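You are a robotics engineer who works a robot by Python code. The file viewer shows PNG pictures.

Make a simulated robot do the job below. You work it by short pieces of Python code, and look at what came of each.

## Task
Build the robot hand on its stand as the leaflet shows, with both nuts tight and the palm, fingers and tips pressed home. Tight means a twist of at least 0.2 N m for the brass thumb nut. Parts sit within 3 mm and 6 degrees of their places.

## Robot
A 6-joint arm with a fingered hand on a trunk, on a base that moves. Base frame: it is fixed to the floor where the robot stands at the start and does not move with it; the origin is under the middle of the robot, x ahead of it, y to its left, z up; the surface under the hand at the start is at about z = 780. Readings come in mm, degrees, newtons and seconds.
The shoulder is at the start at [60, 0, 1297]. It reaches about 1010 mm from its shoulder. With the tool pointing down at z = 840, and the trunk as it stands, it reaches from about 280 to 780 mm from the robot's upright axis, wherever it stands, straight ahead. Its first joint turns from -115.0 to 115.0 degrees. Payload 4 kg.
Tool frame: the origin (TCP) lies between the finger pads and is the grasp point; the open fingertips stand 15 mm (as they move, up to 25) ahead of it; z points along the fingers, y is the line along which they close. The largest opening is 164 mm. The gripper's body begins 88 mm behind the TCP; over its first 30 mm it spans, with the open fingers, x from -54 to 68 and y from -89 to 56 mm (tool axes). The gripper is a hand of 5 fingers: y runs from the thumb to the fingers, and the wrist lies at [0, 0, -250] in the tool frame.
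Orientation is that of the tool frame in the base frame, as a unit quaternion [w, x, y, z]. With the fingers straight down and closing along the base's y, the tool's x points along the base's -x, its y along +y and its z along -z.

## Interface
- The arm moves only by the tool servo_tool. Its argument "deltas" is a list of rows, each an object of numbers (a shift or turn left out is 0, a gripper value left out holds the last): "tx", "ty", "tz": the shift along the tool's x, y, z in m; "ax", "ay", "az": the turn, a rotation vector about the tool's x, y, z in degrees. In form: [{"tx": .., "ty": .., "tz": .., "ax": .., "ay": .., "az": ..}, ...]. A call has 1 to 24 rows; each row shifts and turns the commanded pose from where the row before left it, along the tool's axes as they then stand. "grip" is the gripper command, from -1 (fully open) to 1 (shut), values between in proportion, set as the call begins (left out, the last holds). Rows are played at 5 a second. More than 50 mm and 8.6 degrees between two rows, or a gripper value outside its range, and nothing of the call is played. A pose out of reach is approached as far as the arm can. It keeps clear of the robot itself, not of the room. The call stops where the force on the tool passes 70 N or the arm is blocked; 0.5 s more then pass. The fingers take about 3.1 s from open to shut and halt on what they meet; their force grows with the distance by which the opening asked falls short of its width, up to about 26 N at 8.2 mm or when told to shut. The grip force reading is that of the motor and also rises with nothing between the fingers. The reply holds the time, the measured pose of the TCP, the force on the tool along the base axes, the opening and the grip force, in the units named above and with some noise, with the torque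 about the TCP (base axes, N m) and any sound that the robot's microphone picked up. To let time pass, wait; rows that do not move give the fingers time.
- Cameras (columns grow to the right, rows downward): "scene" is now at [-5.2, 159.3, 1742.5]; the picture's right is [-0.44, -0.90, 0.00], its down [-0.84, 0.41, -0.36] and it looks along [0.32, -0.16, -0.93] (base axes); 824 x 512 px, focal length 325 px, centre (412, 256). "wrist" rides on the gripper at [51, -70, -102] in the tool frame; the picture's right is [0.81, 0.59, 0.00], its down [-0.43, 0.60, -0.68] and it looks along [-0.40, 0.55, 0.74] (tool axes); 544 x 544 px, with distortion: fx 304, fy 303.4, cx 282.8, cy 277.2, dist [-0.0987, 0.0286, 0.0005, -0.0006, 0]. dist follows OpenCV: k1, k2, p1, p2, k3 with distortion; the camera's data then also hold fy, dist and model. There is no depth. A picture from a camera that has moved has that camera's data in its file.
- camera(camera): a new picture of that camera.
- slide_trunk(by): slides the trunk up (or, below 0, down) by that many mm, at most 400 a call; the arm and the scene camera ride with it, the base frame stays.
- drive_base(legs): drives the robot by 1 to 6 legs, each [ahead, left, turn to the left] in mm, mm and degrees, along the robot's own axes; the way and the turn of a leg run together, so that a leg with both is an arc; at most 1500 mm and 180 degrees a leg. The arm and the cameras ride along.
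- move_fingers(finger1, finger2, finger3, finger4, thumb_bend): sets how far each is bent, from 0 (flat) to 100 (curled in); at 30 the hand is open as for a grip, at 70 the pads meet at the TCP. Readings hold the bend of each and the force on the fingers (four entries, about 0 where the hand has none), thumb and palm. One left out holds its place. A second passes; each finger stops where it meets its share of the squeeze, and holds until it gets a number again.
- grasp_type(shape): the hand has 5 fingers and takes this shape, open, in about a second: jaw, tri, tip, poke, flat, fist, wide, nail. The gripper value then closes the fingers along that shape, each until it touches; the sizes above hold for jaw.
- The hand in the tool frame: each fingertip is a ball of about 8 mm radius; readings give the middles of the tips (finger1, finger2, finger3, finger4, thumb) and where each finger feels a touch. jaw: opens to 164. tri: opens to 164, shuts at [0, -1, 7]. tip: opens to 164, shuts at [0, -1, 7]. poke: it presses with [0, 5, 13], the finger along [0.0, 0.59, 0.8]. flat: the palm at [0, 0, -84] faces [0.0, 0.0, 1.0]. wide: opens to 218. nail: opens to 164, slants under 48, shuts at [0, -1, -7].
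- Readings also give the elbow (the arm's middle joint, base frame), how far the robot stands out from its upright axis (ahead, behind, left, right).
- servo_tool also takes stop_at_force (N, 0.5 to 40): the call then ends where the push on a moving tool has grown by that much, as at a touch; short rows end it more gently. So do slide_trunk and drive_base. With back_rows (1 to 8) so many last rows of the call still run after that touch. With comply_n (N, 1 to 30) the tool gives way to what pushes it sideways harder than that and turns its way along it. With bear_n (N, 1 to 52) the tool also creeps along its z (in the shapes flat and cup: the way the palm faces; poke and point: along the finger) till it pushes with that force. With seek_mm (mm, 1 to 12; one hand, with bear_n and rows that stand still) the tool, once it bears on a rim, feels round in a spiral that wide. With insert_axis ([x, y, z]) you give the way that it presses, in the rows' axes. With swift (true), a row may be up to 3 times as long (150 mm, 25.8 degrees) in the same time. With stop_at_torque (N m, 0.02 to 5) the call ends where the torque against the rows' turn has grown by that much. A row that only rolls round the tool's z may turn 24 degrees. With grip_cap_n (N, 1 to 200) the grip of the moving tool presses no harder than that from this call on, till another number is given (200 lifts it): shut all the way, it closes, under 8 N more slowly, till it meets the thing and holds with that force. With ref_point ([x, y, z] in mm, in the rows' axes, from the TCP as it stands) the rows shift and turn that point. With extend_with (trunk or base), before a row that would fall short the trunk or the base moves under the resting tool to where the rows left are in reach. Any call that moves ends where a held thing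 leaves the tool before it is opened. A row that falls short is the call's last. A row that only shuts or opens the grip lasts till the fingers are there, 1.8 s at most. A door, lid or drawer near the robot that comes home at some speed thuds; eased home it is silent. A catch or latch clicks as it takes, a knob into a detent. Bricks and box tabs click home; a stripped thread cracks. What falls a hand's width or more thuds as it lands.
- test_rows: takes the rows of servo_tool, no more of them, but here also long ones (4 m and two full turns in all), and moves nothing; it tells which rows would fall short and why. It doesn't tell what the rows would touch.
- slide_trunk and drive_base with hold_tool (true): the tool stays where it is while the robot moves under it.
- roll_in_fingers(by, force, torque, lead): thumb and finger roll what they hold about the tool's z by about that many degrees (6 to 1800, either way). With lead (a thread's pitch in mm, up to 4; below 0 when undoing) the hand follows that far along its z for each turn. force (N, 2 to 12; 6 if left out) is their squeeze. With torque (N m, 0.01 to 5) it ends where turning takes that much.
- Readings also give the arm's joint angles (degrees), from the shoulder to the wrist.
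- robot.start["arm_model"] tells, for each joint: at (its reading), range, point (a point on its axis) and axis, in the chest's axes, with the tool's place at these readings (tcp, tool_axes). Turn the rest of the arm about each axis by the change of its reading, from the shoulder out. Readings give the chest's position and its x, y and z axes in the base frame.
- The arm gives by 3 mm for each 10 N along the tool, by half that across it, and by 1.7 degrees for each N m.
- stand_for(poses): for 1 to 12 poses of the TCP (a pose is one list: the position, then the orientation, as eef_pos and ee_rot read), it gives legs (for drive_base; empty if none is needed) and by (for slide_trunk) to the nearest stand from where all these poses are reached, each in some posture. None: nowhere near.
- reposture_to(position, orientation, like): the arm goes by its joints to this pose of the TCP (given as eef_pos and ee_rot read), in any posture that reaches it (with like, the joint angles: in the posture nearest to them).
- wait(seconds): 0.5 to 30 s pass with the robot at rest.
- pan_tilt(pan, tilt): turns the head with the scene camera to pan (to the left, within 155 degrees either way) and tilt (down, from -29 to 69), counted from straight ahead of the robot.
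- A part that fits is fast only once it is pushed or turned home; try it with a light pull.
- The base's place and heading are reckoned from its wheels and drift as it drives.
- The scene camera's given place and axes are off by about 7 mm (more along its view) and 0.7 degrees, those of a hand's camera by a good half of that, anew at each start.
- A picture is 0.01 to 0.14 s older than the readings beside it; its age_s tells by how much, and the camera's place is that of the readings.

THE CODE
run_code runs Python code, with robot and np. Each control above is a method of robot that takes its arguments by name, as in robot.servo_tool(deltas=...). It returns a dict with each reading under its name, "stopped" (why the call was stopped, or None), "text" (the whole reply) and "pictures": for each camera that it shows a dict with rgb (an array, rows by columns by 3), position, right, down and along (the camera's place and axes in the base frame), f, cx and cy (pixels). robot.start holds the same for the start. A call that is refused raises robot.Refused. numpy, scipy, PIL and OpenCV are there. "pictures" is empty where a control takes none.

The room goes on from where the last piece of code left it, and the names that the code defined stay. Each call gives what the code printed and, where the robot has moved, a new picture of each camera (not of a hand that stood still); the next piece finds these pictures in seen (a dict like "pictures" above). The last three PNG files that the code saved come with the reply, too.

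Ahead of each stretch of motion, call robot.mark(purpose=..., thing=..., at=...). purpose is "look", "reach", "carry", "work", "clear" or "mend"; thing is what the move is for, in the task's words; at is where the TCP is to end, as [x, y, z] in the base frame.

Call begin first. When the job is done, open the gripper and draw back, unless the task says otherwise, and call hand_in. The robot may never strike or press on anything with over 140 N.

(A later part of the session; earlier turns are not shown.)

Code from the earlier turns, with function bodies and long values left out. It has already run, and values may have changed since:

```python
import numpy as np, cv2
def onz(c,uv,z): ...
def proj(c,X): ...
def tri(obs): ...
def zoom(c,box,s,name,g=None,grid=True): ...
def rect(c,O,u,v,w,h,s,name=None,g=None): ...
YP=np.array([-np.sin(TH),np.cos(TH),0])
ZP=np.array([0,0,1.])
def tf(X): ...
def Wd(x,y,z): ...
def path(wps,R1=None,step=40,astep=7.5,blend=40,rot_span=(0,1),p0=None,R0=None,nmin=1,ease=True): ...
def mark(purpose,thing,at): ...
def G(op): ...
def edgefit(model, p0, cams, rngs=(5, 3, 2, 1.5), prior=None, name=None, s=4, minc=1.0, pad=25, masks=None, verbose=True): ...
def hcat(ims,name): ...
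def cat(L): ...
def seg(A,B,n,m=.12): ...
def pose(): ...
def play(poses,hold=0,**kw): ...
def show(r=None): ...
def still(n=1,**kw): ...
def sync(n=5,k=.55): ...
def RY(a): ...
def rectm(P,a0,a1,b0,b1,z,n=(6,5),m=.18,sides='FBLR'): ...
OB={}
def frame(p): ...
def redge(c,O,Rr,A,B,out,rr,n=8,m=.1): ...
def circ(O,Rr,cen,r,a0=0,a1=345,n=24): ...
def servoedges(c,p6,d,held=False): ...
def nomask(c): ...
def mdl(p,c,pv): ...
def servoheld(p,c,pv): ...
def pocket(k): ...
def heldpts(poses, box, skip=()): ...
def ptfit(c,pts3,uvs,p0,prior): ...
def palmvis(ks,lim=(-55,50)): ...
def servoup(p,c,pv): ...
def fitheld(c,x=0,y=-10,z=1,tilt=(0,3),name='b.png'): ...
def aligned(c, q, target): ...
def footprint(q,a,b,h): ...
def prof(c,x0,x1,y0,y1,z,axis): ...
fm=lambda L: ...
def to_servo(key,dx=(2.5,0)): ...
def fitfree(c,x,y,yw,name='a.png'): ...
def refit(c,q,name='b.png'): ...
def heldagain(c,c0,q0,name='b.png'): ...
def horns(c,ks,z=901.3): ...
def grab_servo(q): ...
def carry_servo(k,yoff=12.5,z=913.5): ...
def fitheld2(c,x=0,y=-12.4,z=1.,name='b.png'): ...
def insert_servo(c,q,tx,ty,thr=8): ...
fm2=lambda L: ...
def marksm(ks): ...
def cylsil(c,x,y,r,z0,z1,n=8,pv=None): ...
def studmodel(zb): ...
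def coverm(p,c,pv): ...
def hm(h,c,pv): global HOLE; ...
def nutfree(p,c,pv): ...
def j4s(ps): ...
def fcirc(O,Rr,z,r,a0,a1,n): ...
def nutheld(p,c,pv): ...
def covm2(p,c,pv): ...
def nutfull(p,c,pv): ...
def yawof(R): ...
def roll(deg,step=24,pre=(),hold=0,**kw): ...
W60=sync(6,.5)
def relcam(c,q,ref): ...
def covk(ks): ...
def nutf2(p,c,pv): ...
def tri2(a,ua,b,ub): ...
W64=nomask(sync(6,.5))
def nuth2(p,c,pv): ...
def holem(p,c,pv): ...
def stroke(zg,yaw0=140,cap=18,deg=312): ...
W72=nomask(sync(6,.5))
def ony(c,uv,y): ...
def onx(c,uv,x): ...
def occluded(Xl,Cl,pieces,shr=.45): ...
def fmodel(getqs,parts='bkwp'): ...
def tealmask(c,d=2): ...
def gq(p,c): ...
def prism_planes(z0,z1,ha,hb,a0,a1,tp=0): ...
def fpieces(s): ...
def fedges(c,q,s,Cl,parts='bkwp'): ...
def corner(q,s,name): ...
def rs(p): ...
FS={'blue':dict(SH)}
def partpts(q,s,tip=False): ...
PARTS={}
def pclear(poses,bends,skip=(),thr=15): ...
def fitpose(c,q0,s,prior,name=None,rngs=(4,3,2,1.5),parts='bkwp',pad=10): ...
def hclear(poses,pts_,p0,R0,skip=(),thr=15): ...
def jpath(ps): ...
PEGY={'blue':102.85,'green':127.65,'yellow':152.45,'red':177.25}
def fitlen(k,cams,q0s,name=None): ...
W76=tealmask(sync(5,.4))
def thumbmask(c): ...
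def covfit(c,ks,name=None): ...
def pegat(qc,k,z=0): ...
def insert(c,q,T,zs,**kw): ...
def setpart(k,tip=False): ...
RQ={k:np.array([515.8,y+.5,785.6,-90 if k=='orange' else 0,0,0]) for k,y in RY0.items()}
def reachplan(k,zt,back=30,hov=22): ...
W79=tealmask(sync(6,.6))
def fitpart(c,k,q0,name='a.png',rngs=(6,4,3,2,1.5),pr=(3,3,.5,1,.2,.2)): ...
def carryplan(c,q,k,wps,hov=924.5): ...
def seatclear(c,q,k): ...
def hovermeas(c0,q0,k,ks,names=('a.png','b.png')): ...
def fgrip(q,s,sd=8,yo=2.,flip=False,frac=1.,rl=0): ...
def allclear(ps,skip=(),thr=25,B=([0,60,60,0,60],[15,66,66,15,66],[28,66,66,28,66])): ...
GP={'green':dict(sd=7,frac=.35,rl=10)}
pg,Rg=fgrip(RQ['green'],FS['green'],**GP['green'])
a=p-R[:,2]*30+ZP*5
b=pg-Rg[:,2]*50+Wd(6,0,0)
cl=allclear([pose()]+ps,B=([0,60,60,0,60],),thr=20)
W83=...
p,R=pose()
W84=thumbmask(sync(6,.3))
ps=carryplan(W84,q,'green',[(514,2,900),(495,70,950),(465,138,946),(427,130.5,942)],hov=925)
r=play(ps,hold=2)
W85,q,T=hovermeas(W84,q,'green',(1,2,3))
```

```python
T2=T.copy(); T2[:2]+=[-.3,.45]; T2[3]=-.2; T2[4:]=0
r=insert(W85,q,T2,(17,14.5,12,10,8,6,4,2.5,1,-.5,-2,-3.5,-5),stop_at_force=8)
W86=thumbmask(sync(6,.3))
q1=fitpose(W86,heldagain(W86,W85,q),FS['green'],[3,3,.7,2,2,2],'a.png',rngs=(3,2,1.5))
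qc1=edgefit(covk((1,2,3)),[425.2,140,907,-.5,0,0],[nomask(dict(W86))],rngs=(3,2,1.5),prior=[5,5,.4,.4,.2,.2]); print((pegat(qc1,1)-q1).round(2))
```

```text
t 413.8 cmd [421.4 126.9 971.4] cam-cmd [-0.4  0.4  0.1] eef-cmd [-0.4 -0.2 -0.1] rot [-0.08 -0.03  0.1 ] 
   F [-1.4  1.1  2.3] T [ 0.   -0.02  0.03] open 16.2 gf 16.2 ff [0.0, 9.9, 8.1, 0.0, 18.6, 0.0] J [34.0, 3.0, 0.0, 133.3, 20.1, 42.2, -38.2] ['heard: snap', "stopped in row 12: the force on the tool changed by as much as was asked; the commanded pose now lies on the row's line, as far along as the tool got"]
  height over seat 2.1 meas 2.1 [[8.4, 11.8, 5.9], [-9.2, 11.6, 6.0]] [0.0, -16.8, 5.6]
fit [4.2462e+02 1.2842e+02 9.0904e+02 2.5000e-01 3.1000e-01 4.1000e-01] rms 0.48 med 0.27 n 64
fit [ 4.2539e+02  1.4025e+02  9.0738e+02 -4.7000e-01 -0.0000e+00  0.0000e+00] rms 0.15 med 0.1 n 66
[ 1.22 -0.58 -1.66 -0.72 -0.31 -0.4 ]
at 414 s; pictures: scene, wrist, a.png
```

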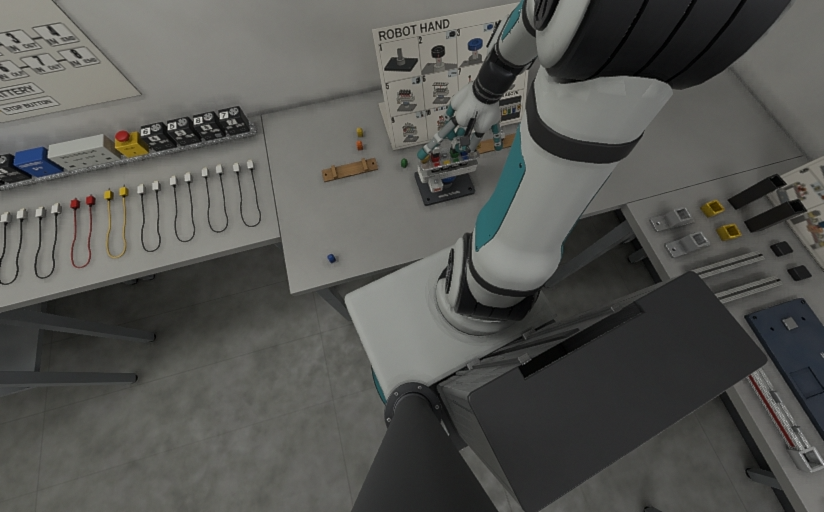

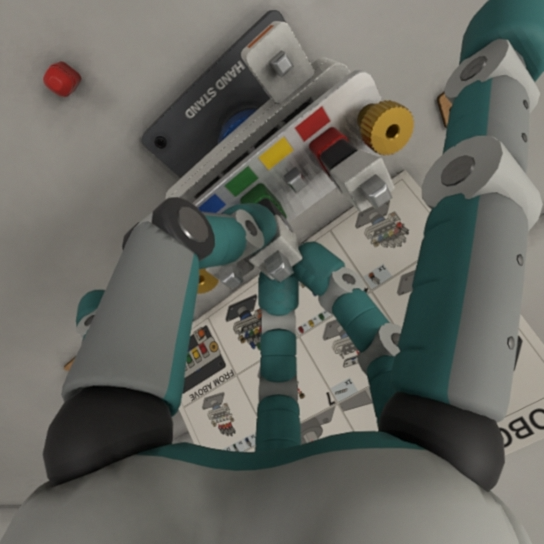

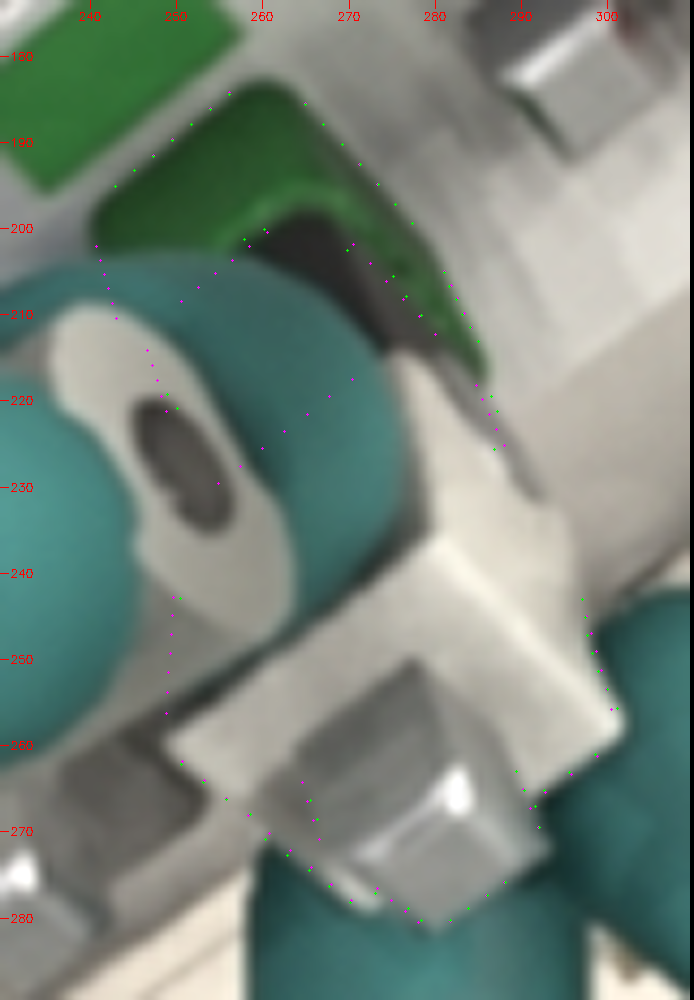

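```python
setpart('green'); OB.pop('peg1',None)
for sd,frac in((8,1),(7,1),(7,1.2)):
    pt,Rt=fgrip([425.6,PEGY['yellow'],906,0,0,0],FS['yellow'],sd=sd,frac=frac); print(sd,frac,allclear([(pt+ZP*25,Rt),(pt,Rt),(pt-Rt[:,2]*30,Rt)],thr=17))
GP['yellow']=dict(sd=7,frac=1)
p,R=pose(); pg,Rg=fgrip(RQ['yellow'],FS['yellow'],**GP['yellow']); a=p-R[:,2]*28+ZP*5; b=pg-Rg[:,2]*55
ps=path([a,Wd(425,90,1020),Wd(455,-30,1005),Wd(492,-215,935),b,pg],Rg,step=45,blend=40,rot_span=(.15,.7))
cl=allclear([pose()]+ps,B=([0,60,60,0,60],),thr=20); print(len(ps),cl,jpath(ps))
if min(v[0] for v in cl.values())>6:
    mark('clear','green finger',a); r=still(2,grip=G(38))
    mark('reach','yellow finger',pg); r=play(ps,hold=1); show(r)
    W87=tealmask(sync(6,.6)); q,h=fitpart(W87,'yellow',RQ['yellow'])
    pg2,Rg2=fgrip(q,FS['yellow'],**GP['yellow']); print(tf(pg2-pose()[0]),h)
```

```text
8 1 {'m_green': (1.7, 'f3.2'), 'm_red': (2.8, 'f2.2')}
7 1 {'m_green': (1.8, 'f3.2'), 'm_red': (3.1, 'f2.2')}
7 1.2 {'m_green': (1.8, 'f3.2'), 'm_red': (3.3, 'f2.2')}
13 {'m_green': (6.8, 'f5.2'), 'yellow': (9.0, 'f5.2'), 'm_blue': (12.8, 'f3.2')} [[34, 1, 133, 19, 44, -37], [37, 0, 130, 18, 49, -38], [41, 3, 125, 17, 51, -41], [45, 7, 122, 16, 49, -44], [48, 11, 118, 16, 48, -47], [51, 15, 114, 16, 46, -50], [53, 20, 110, 16, 44, -53], [55, 24, 106, 16, 42, -56], [58, 29, 100, 16, 41, -58], [60, 35, 93, 16, 43, -60], [61, 41, 88, 17, 42, -62], [60, 45, 86, 17, 40, -62], [60, 47, 85, 18, 39, -62]]
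t 415.7 cmd [421.3 127.  971.4] cam-cmd [ 0.2  0.5 -0.4] eef-cmd [ 0.2 -0.8 -1.6] rot [-0.06 -0.11  0.06] 
   F [0.  0.9 0.1] T [0.02 0.   0.02] open 37.1 gf 0.0 ff [0.0, 0.0, 0.0, 0.0, 0.0, 0.1] J [34.0, 3.1, 0.0, 133.3, 20.1, 42.1, -38.2] ['mean force: [-0.31, 0.1, 0.74]']
t 419.3 cmd [ 510.  -240.4  855. ] cam-cmd [-0.7 -1.2 -3.1] eef-cmd [-0.9 -0.1 -1.8] rot [-0.14  0.28  0.07] 
   F [ 0.8 -0.3  0.4] T [ 0.   -0.01 -0.01] open 37.1 gf 0.1 ff [0.1, 0.0, 0.0, 0.0, 0.0, 0.0] J [60.3, 47.1, 0.0, 85.4, 18.3, 39.3, -63.1] []
fit [ 5.1661e+02 -2.3957e+02  7.8563e+02  5.9000e-01 -4.0000e-02 -7.0000e-02
  3.8520e+01  6.9250e+01] rms 0.43 med 0.29 n 76
[1.20051544 1.22702996 1.47071207] [38.52090767 69.25351521]
at 419 s; pictures: scene, wrist, a.png
```

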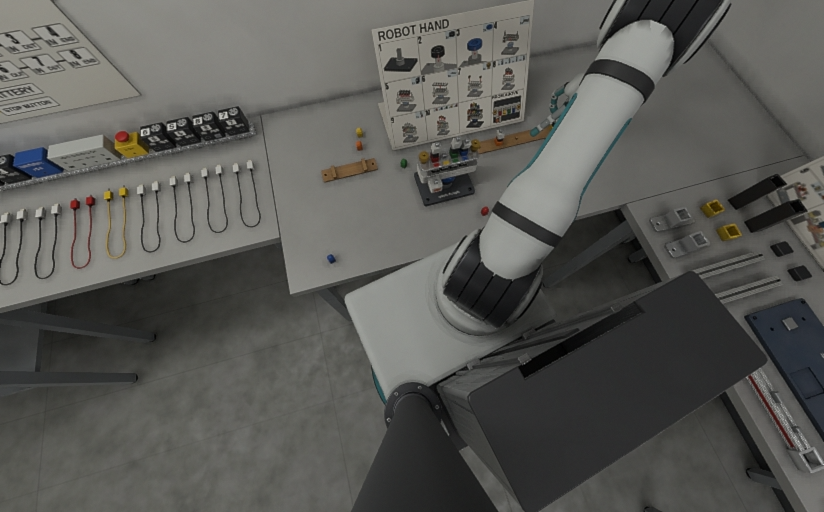

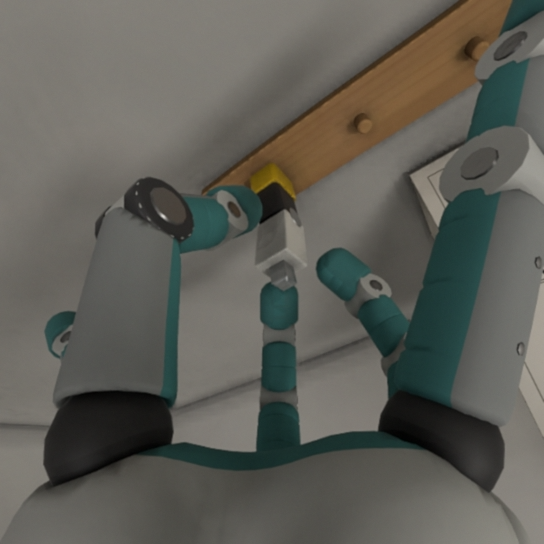

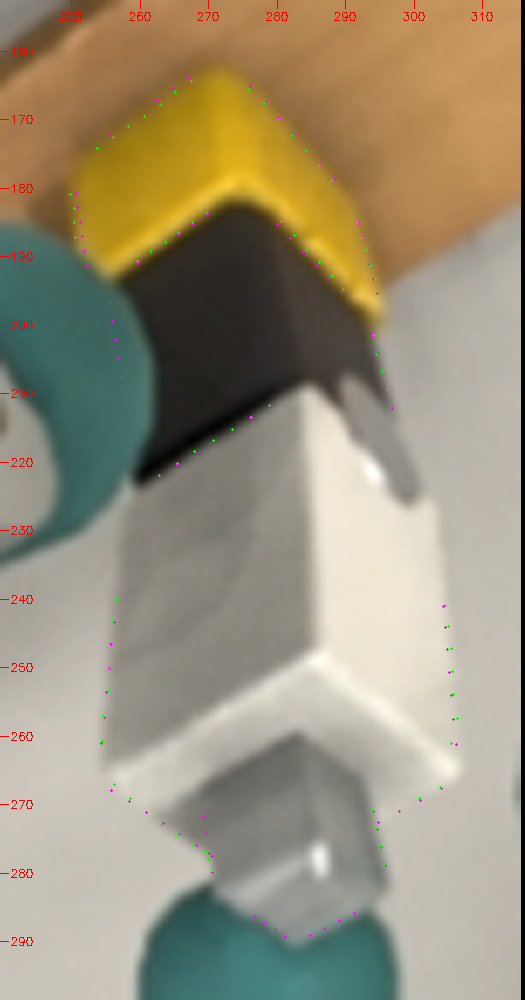

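```python
p,R=pose()
r=play([(p+Wd(1.5,1.2,1.2),R)],hold=5,grip=1,grip_cap_n=16); show(r); print(r['bend'],r['fingertips'])
W88=thumbmask(sync(6,.3))
q=fitpose(W88,q,FS['yellow'],[3,3,.5,2,2,2],'a.png',rngs=(4,3,2,1.5))
PARTS.pop('yellow')
ps=carryplan(W88,q,'yellow',[(508,-235,860),(480,-40,950),(475,152.4,955),(426,152.45,945)],hov=925)
seatclear(W88,q,'yellow')
```

```text
t 421.0 cmd [ 511.  -239.6  854.7] cam-cmd [ 0.8  0.5 -0.3] eef-cmd [-0.4 -0.9 -0.3] rot [-0.04  0.11 -0.01] 
   F [-0.6  0.2  0.3] T [0.05 0.03 0.01] open 14.7 gf 15.7 ff [0.0, 8.7, 7.8, 0.0, 16.3, 0.0] J [60.1, 47.1, 0.0, 85.4, 18.2, 39.3, -62.9] ['mean force: [-0.07, 0.17, 0.13]']
[15.0, 67.0, 67.0, 14.0, 66.0] [[101.6, -32.3, -1.3], [6.8, 13.4, 6.7], [-7.8, 13.7, 6.2], [-103.0, -34.3, -3.5], [-0.4, -15.2, 5.9]]
fit [ 5.1785e+02 -2.4072e+02  7.8624e+02  1.4900e+00 -5.3000e-01 -2.7000e-01] rms 0.48 med 0.29 n 80
17
{'m_red': (7.7, [419.0, 154.0, 996.0]), 'm_green': (7.9, [433.0, 153.0, 1013.0]), 'peg2': (7.9, [419.0, 154.0, 993.0])}
{'m_red': (13.2, 'f2.2', [419.0, 154.0, 993.0]), 'm_green': (12.2, 'f3.2', [419.0, 154.0, 993.0])}
{}
[[22, -5, 134, 5, 37, -16], [23, -9, 140, 6, 35, -17], [24, -7, 141, 7, 32, -18]]
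0 {'m_red': (1.8, 'f2.2', [419.0, 153.0, 973.0]), 'm_green': (0.9, 'f3.2', [419.0, 153.0, 973.0])} {}
15 {'m_red': (1.8, 'f2.2', [419.0, 153.0, 973.0]), 'm_green': (0.9, 'f3.2', [419.0, 153.0, 973.0])} {}
28 {'m_red': (1.8, 'f2.2', [419.0, 153.0, 973.0]), 'm_green': (0.9, 'f3.2', [419.0, 153.0, 973.0])} {}
open {'m_red': (9.6, 'f2.2', [419.0, 153.0, 973.0]), 'm_green': (7.6, 'f3.2', [419.0, 153.0, 973.0])} {}
at 421 s; pictures: scene, wrist, a.png
```

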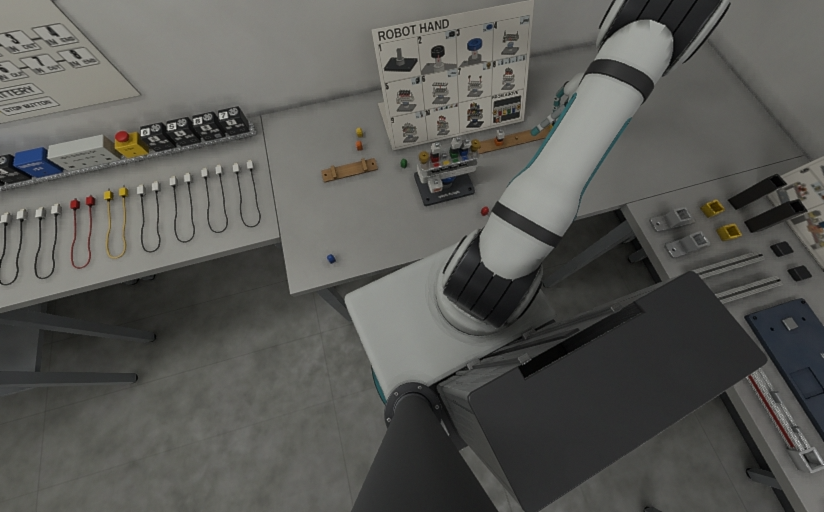

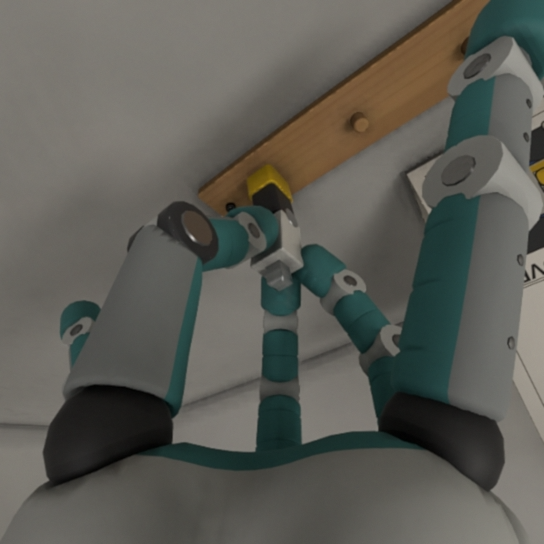

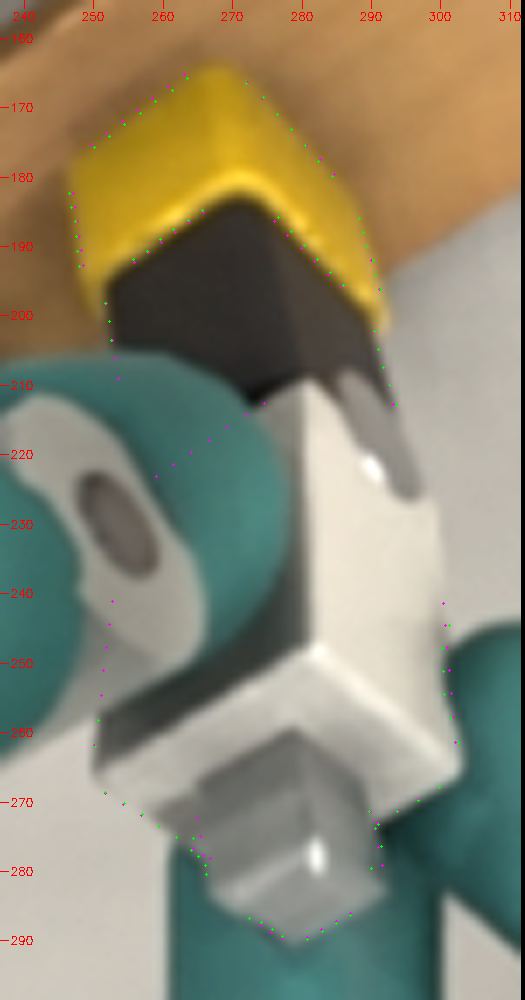

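```python
mark('carry','yellow finger',fgrip([425.6,PEGY['yellow'],907,0,0,0],FS['yellow'],**GP['yellow'])[0])
r=play(ps,hold=2); show(r)
W89,q,T=hovermeas(W88,q,'yellow',(1,2,3))
```

```text
t 425.8 cmd [418.9 153.5 993.4] cam-cmd [-0.   0.9 -1.4] eef-cmd [-0.4 -1.5 -1.2] rot [-0.06  0.04  0.02] 
   F [ 0.3 -0.1 -0.2] T [-0.02 -0.   -0.03] open 14.3 gf 15.9 ff [0.0, 10.1, 8.2, 0.0, 18.3, 0.0] J [24.0, -7.6, 0.0, 141.1, 6.8, 32.2, -18.8] ['mean force: [-0.16, -0.08, -0.24]']
fit [426.   151.01 924.41   1.69  -2.05  -1.86] rms 0.47 med 0.25 n 70
fit [ 4.2523e+02  1.3966e+02  9.0766e+02 -7.8000e-01  1.0000e-02 -3.0000e-02] rms 0.67 med 0.22 n 59
T [ 4.2595e+02  1.5206e+02  9.0766e+02 -7.8000e-01  1.0000e-02 -3.0000e-02] T-q [ -0.05   1.05 -16.75  -2.47   2.06   1.83]
at 426 s; pictures: scene, wrist, a.png, b.png
```

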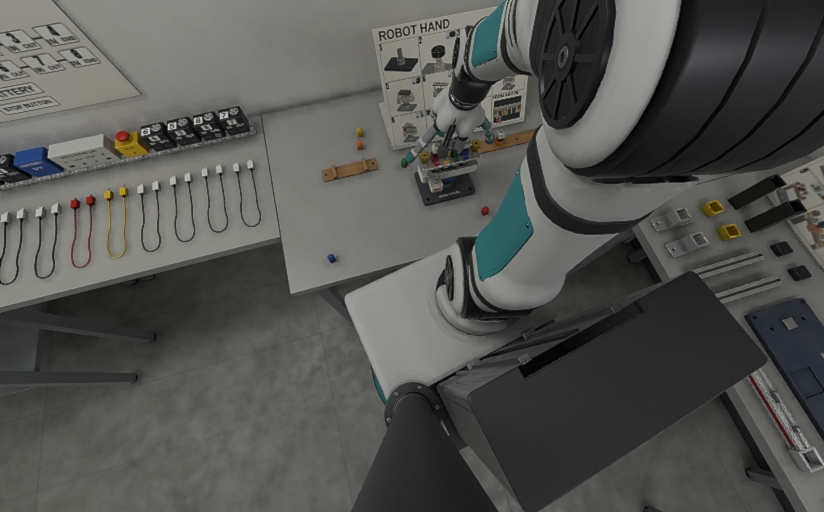

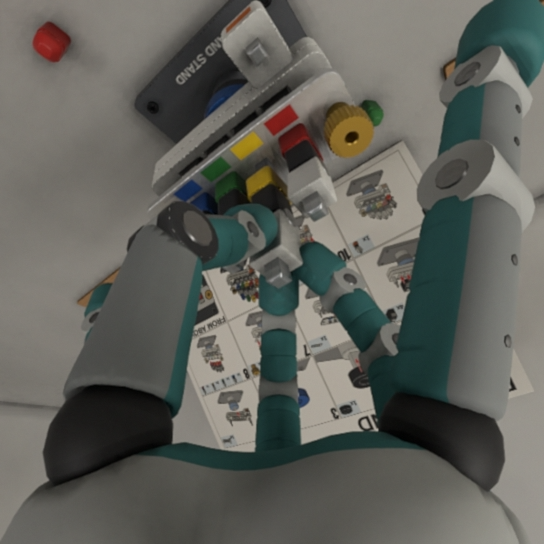

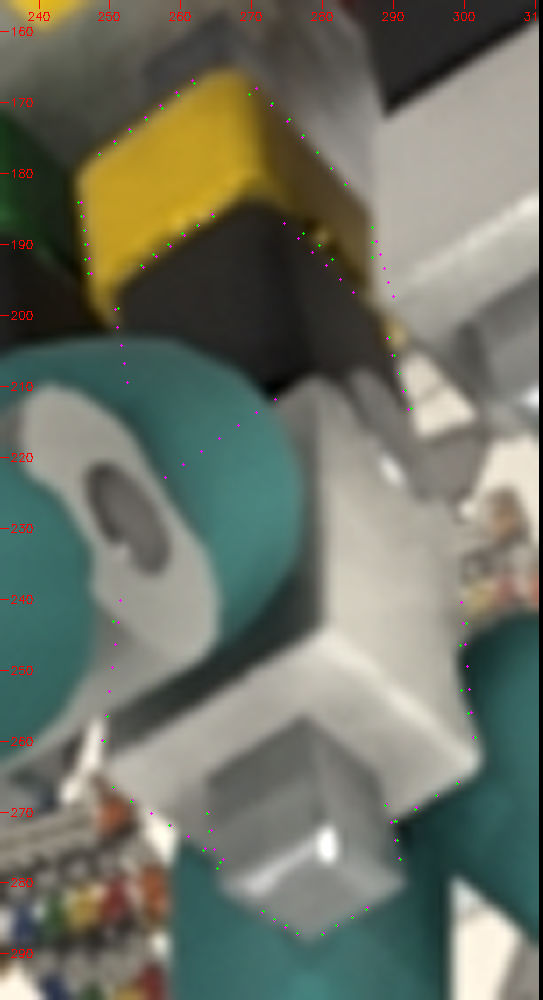

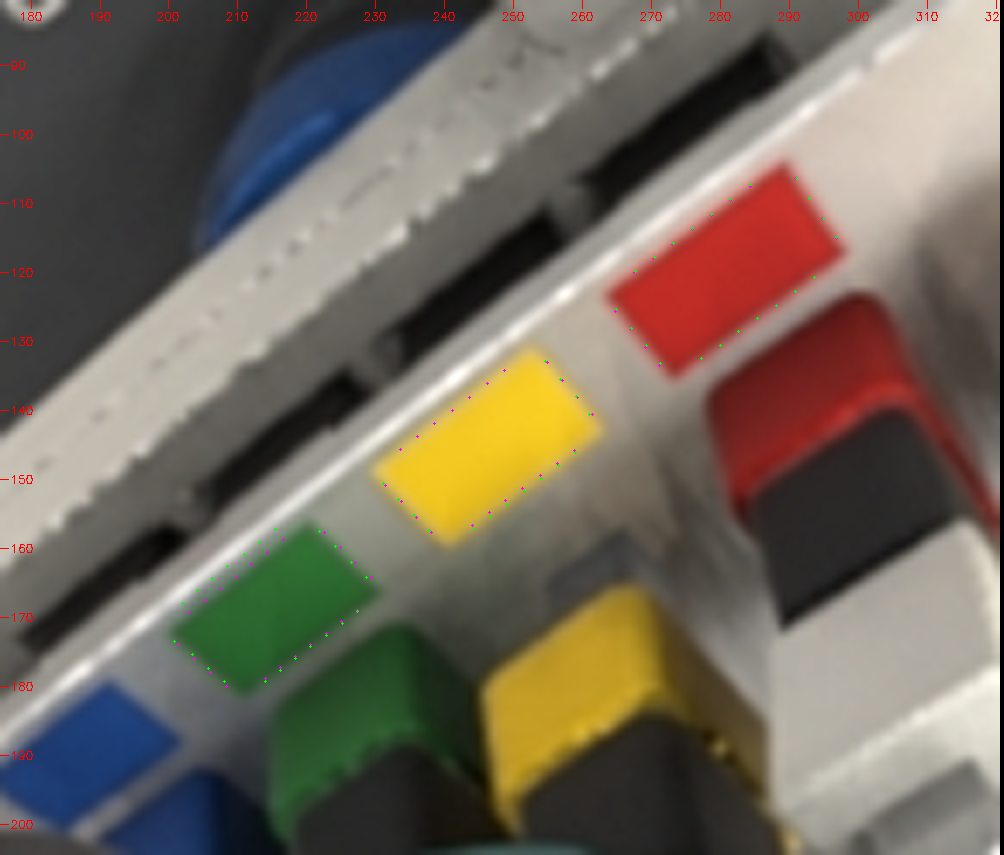

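```python
c=W89; c['_m'][186:200,285:295]=True; c['_m'][183:197,277:286]=True
q=fitpose(c,q,FS['yellow'],[3,3,.5,2,2,2],'a.png',rngs=(2,1.5,1.2))
qc=edgefit(covk((1,2,3)),[425.8,139.4,907.2,-.5,0,0],[nomask(dict(c))],rngs=(1.8,1.5,1.2),prior=[5,5,.4,.4,.2,.2],name='b.png')
T=pegat(qc,2); print(T.round(2),(T-q).round(2))
```

```text
fit [425.99 151.01 924.58   2.02  -2.18  -2.  ] rms 0.38 med 0.2 n 65
fit [ 4.2555e+02  1.3964e+02  9.0731e+02 -5.1000e-01 -0.0000e+00 -0.0000e+00] rms 0.21 med 0.11 n 59
[ 4.2622e+02  1.5205e+02  9.0731e+02 -5.1000e-01 -0.0000e+00 -0.0000e+00] [  0.23   1.04 -17.27  -2.53   2.18   2.  ]
at 426 s; pictures: a.png, b.png
```

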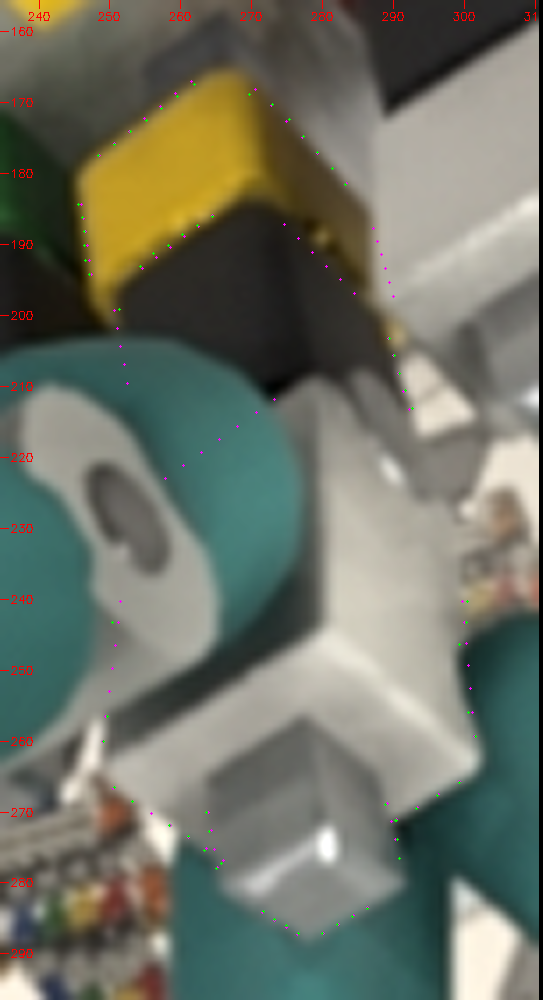

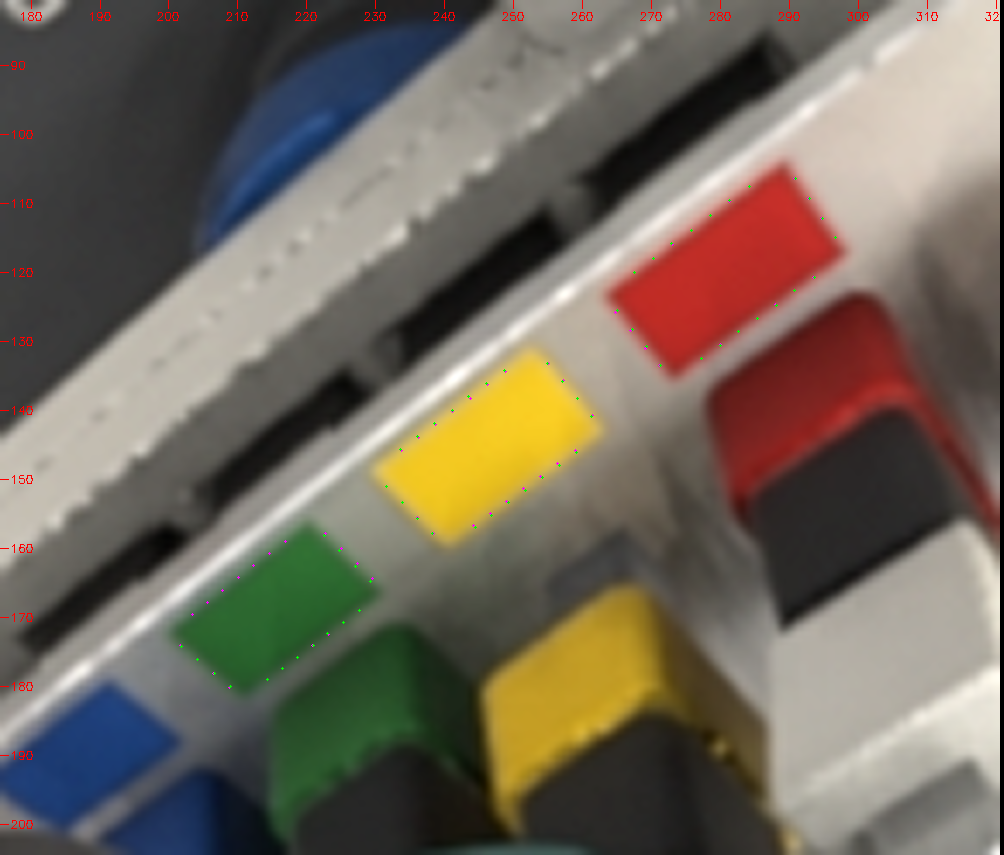

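```python
T2=T.copy(); T2[:2]+=[-.45,.45]; T2[3]=0; T2[4:]=[-.4,-.4]
r=insert(W89,q,T2,(16.5,14.5,12,10,8,6,4,2.5,1,-.5,-2,-3.5,-5),stop_at_force=8); print(r['touch'])
W90=thumbmask(sync(6,.3))
q1=fitpose(W90,heldagain(W90,W89,q),FS['yellow'],[3,3,.7,2,2,2],'a.png',rngs=(3,2,1.5))
qc1=edgefit(covk((1,2,3)),qc,[nomask(dict(W90))],rngs=(2,1.5,1.5),prior=[5,5,.4,.4,.2,.2]); print((pegat(qc1,2)-q1).round(2))
```

```text
t 428.9 cmd [420.4 152.9 976. ] cam-cmd [ 0.9 -0.1 -0.3] eef-cmd [ 0.5 -0.6  0.3] rot [-0.25 -0.12 -0.33] 
   F [-1.5 -0.8  2.4] T [ 0.02 -0.01  0.  ] open 13.2 gf 16.1 ff [0.0, 10.7, 9.2, 0.0, 20.4, 0.1] J [24.6, -4.3, 0.0, 140.4, 8.8, 31.4, -19.0] ['heard: snap', "stopped in row 13: the force on the tool changed by as much as was asked; the commanded pose now lies on the row's line, as far along as the tool got"]
  height over seat 0.4 meas 0.4 [[9.2, 11.4, 7.5], [-9.8, 11.9, 6.7]] [0.3, -15.2, 6.9]
[None, [8.4, 6.5, 6.4], [-8.9, 6.1, 7.0], None, [-0.1, -11.1, 7.3]]
fit [ 4.2498e+02  1.5273e+02  9.0786e+02 -2.6000e-01 -1.2000e-01  2.4000e-01] rms 0.51 med 0.25 n 74
fit [ 4.2532e+02  1.3987e+02  9.0722e+02 -6.1000e-01  3.0000e-02 -1.0000e-02] rms 0.17 med 0.11 n 54
[ 1.03 -0.46 -0.63 -0.35  0.14 -0.25]
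at 429 s; pictures: scene, wrist, a.png
```

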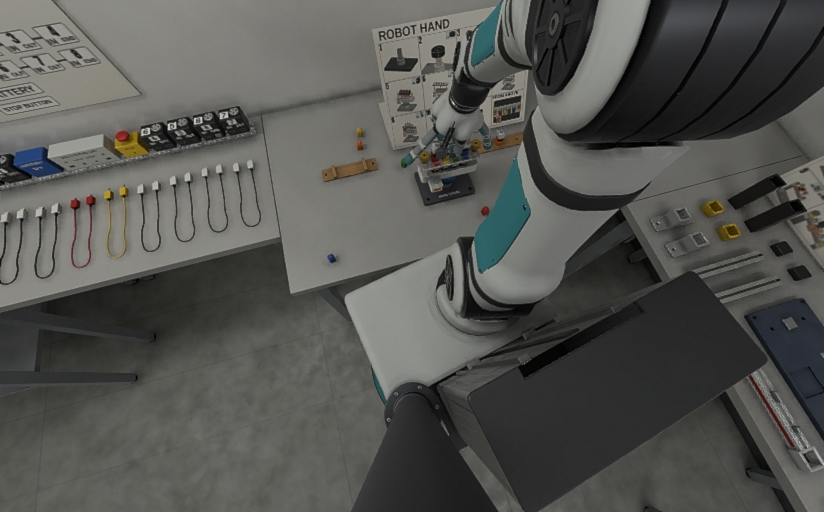

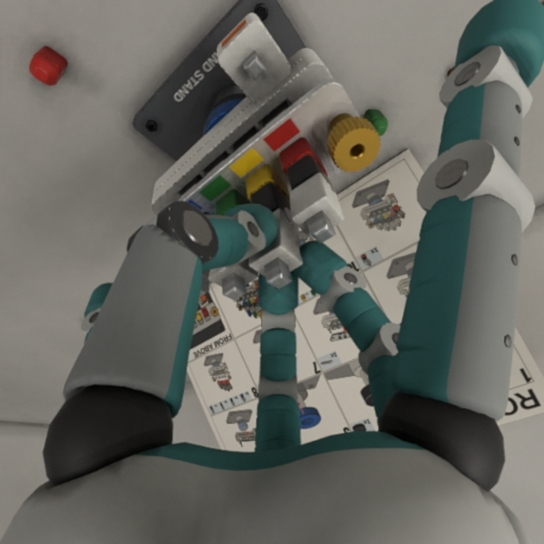

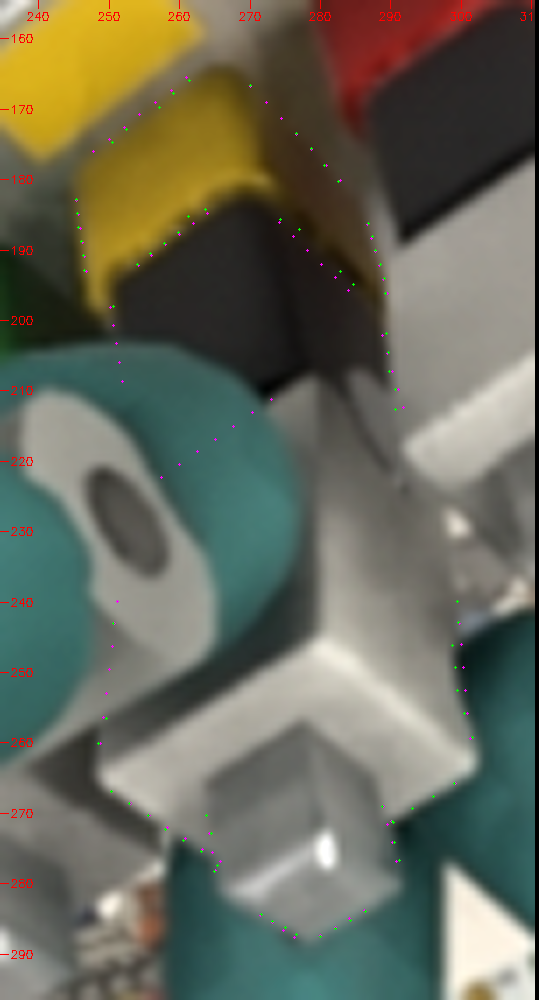

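```python
setpart('yellow'); OB.pop('peg2',None)
UP=Wd(np.cos(np.radians(60)),0,np.sin(np.radians(60)))
def leaf(c,y0,s0,w,h,s,name=None): return rect(c,Wd(577,y0,780)+UP*s0,-YP,-UP,w,h,s,name,None)
hcat([leaf(W76,-50,115,125,110,5),leaf(W79,-50,115,125,110,5)],'a.png')
hcat([leaf(W83,40,115,215,110,6)],'b.png')
hcat([zoom(W72,(420,20,520,130),6,None),zoom(W64,(220,60,310,165),6,None)],'c.png')
```

```text
at 429 s; pictures: a.png, b.png, c.png
```

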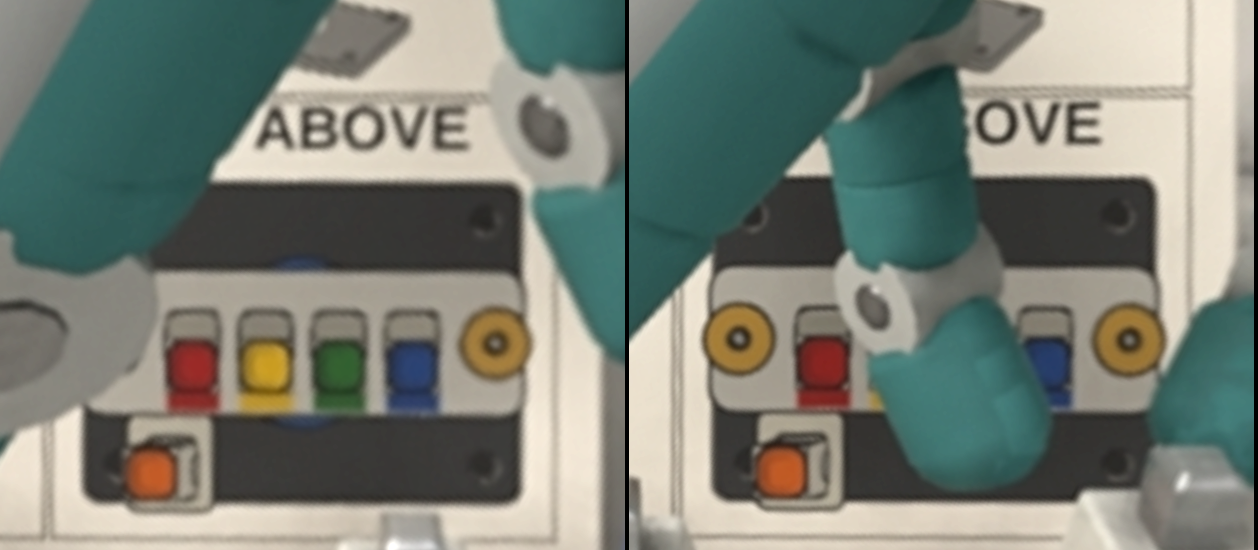

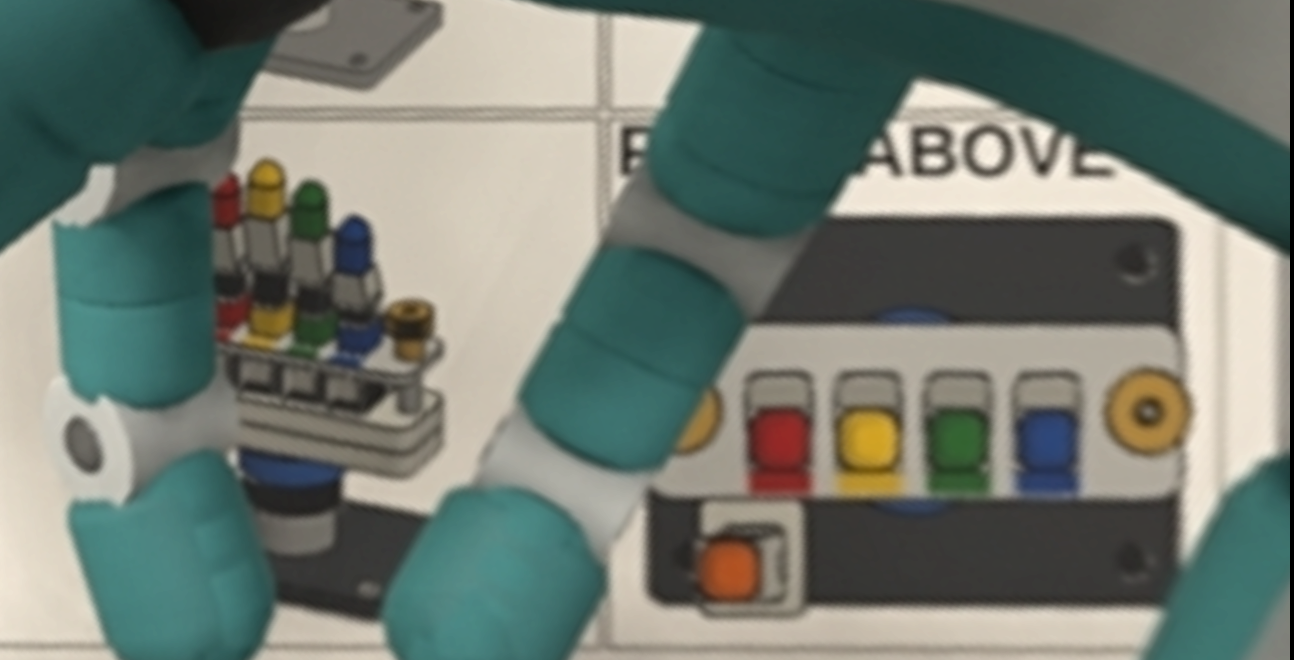

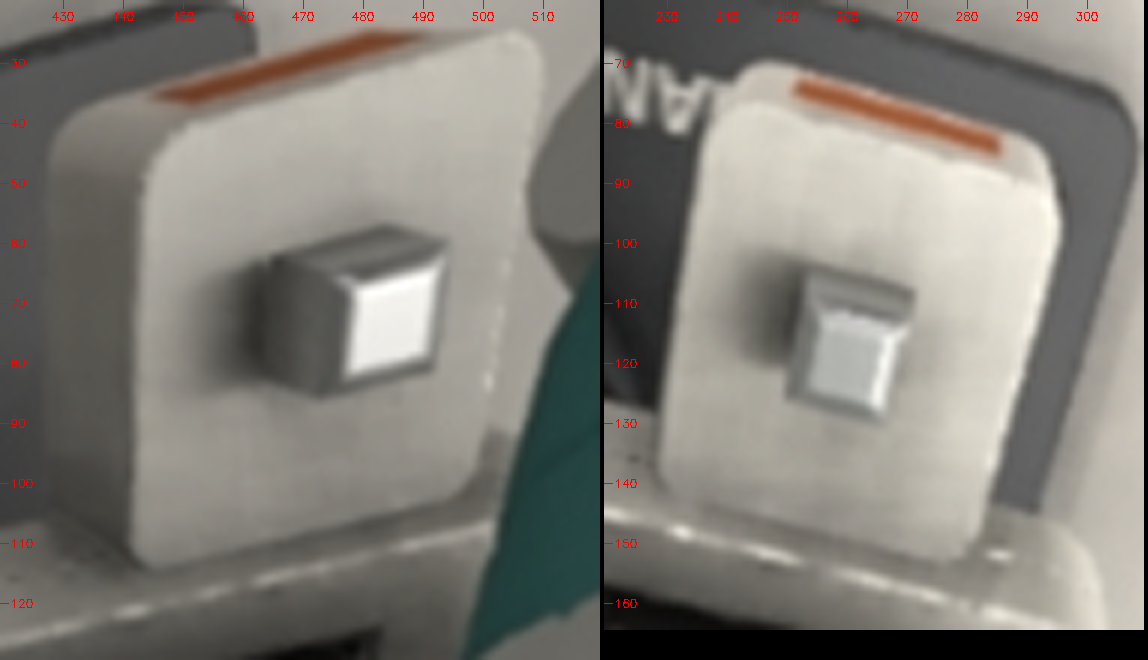

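```python
CREF2=[425.2,139.8,907,-.5,0,0]
def tie(c,ks,rngs=(4,3,2,1.5)):
    d=nomask(dict(c)); qc=edgefit(covk(ks),CREF2,[d],rngs=rngs,prior=[5,5,.7,.7,.2,.2]); return relcam(d,qc,CREF2)
V=[tie(W72,(0,1,2)),tie(W64,(0,1,2)),tie(W85,(1,2,3)),tie(W60,(1,2,3))]
hcat([zoom(W85,(240,15,330,110),6,None),zoom(W60,(340,135,400,215),6,None)],'c.png')
X,e=tri([(V[0],(484.7,72.3)),(V[1],(260,118.3)),(V[3],(361.3,190))]); print(tf(X),e, proj(V[2],X))
X,e=tri([(V[0],(464.5,61.7)),(V[1],(253,103.3))]); print(tf(X),e)
```

```text
fit [ 4.2578e+02  1.3952e+02  9.0760e+02 -4.7000e-01  1.0000e-02 -1.0000e-02] rms 0.2 med 0.11 n 66
fit [ 4.2506e+02  1.4030e+02  9.0807e+02 -3.1000e-01 -1.0000e-02 -1.0000e-02] rms 0.26 med 0.11 n 65
fit [ 4.2515e+02  1.4003e+02  9.0701e+02 -5.8000e-01 -0.0000e+00 -0.0000e+00] rms 0.09 med 0.01 n 66
fit [ 4.2525e+02  1.4096e+02  9.0694e+02 -3.2000e-01 -2.0000e-02  1.0000e-02] rms 0.24 med 0.2 n 66
[382.53854809 184.66403876 878.28107351] [array([-0.3,  0.1]), array([1. , 1.2]), array([ 1. , -0.7])] [285.12175347  65.078545  ]
[378.12269612 179.158051   869.81426331] [array([0. , 0.5]), array([ 0.1, -0.4])]
at 429 s; pictures: c.png
```

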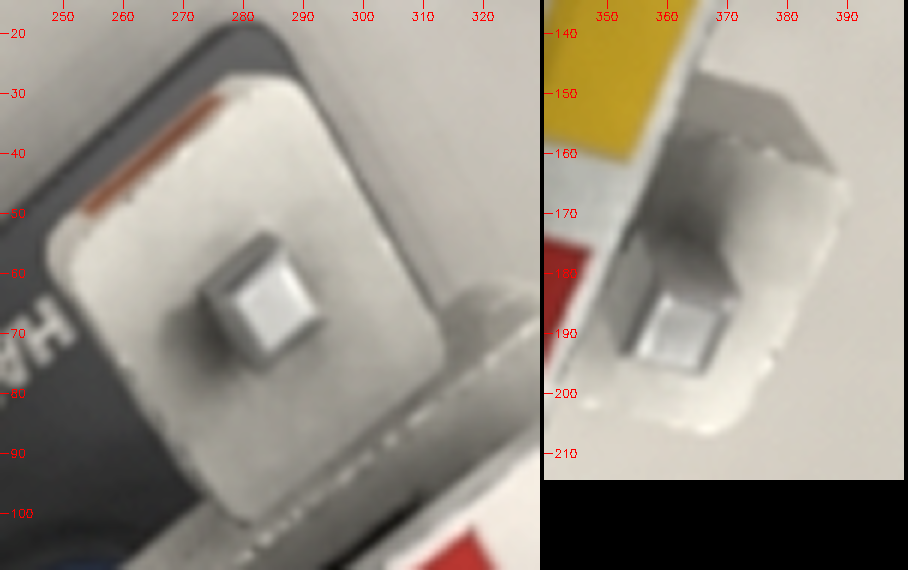

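```python
def tblk(p,c,pv,s=None):
    x,y,z,hp,Hp,xf,yl,yr,ht=p; P=lambda a,b,h:Wd(x+a,y+b,z+h); d=tf(c['position']); sb=1 if d[1]>pv[1] else -1; L=[]
    L+=rectm(P,-ht,ht,-ht,ht,Hp,n=(4,4),m=.2,sides='FR' if sb<0 else 'FL')
    L+=[seg(P(-hp,-hp,0),P(-hp,hp,0),5,.15)]*int(d[0]<pv[0]-20)+[seg(P(-hp,sb*hp,0),P(hp,sb*hp,0),5,.15)]*int(abs(d[1]-pv[1])>20)
    L+=[seg(P(xf+5,yl,0),P(12,yl,0),9,.1),seg(P(xf+5,yr,0),P(12,yr,0),9,.1),seg(P(xf,yr+4,0),P(xf,yl-4,0),9,.1)]
    return cat(L)
for uv in((443,60),(441,105)): print(tf(onz(V[0],uv,868.3)))
for uv in((509,45),(470,33)): print(tf(onz(V[0],uv,868.3)))
pt_=edgefit(tblk,[382.5,184.4,868.3,4.2,10,-19,14,-15,2.9],V,rngs=(3,2,1.5),prior=[3,3,3,.5,1,3,3,3,.5],name='a.png',pad=8)
```

```text
[375.12006865 169.64725597 868.3       ]
[395.55200433 169.46567367 868.3       ]
[376.38695831 199.64484411 868.3       ]
[367.20681916 181.23858219 868.3       ]
fit [382.19 184.63 869.13   4.03  10.37 -17.27  14.33 -15.33   3.15] rms 0.54 med 0.31 n 137
at 429 s; pictures: none, as the robot has not moved
```

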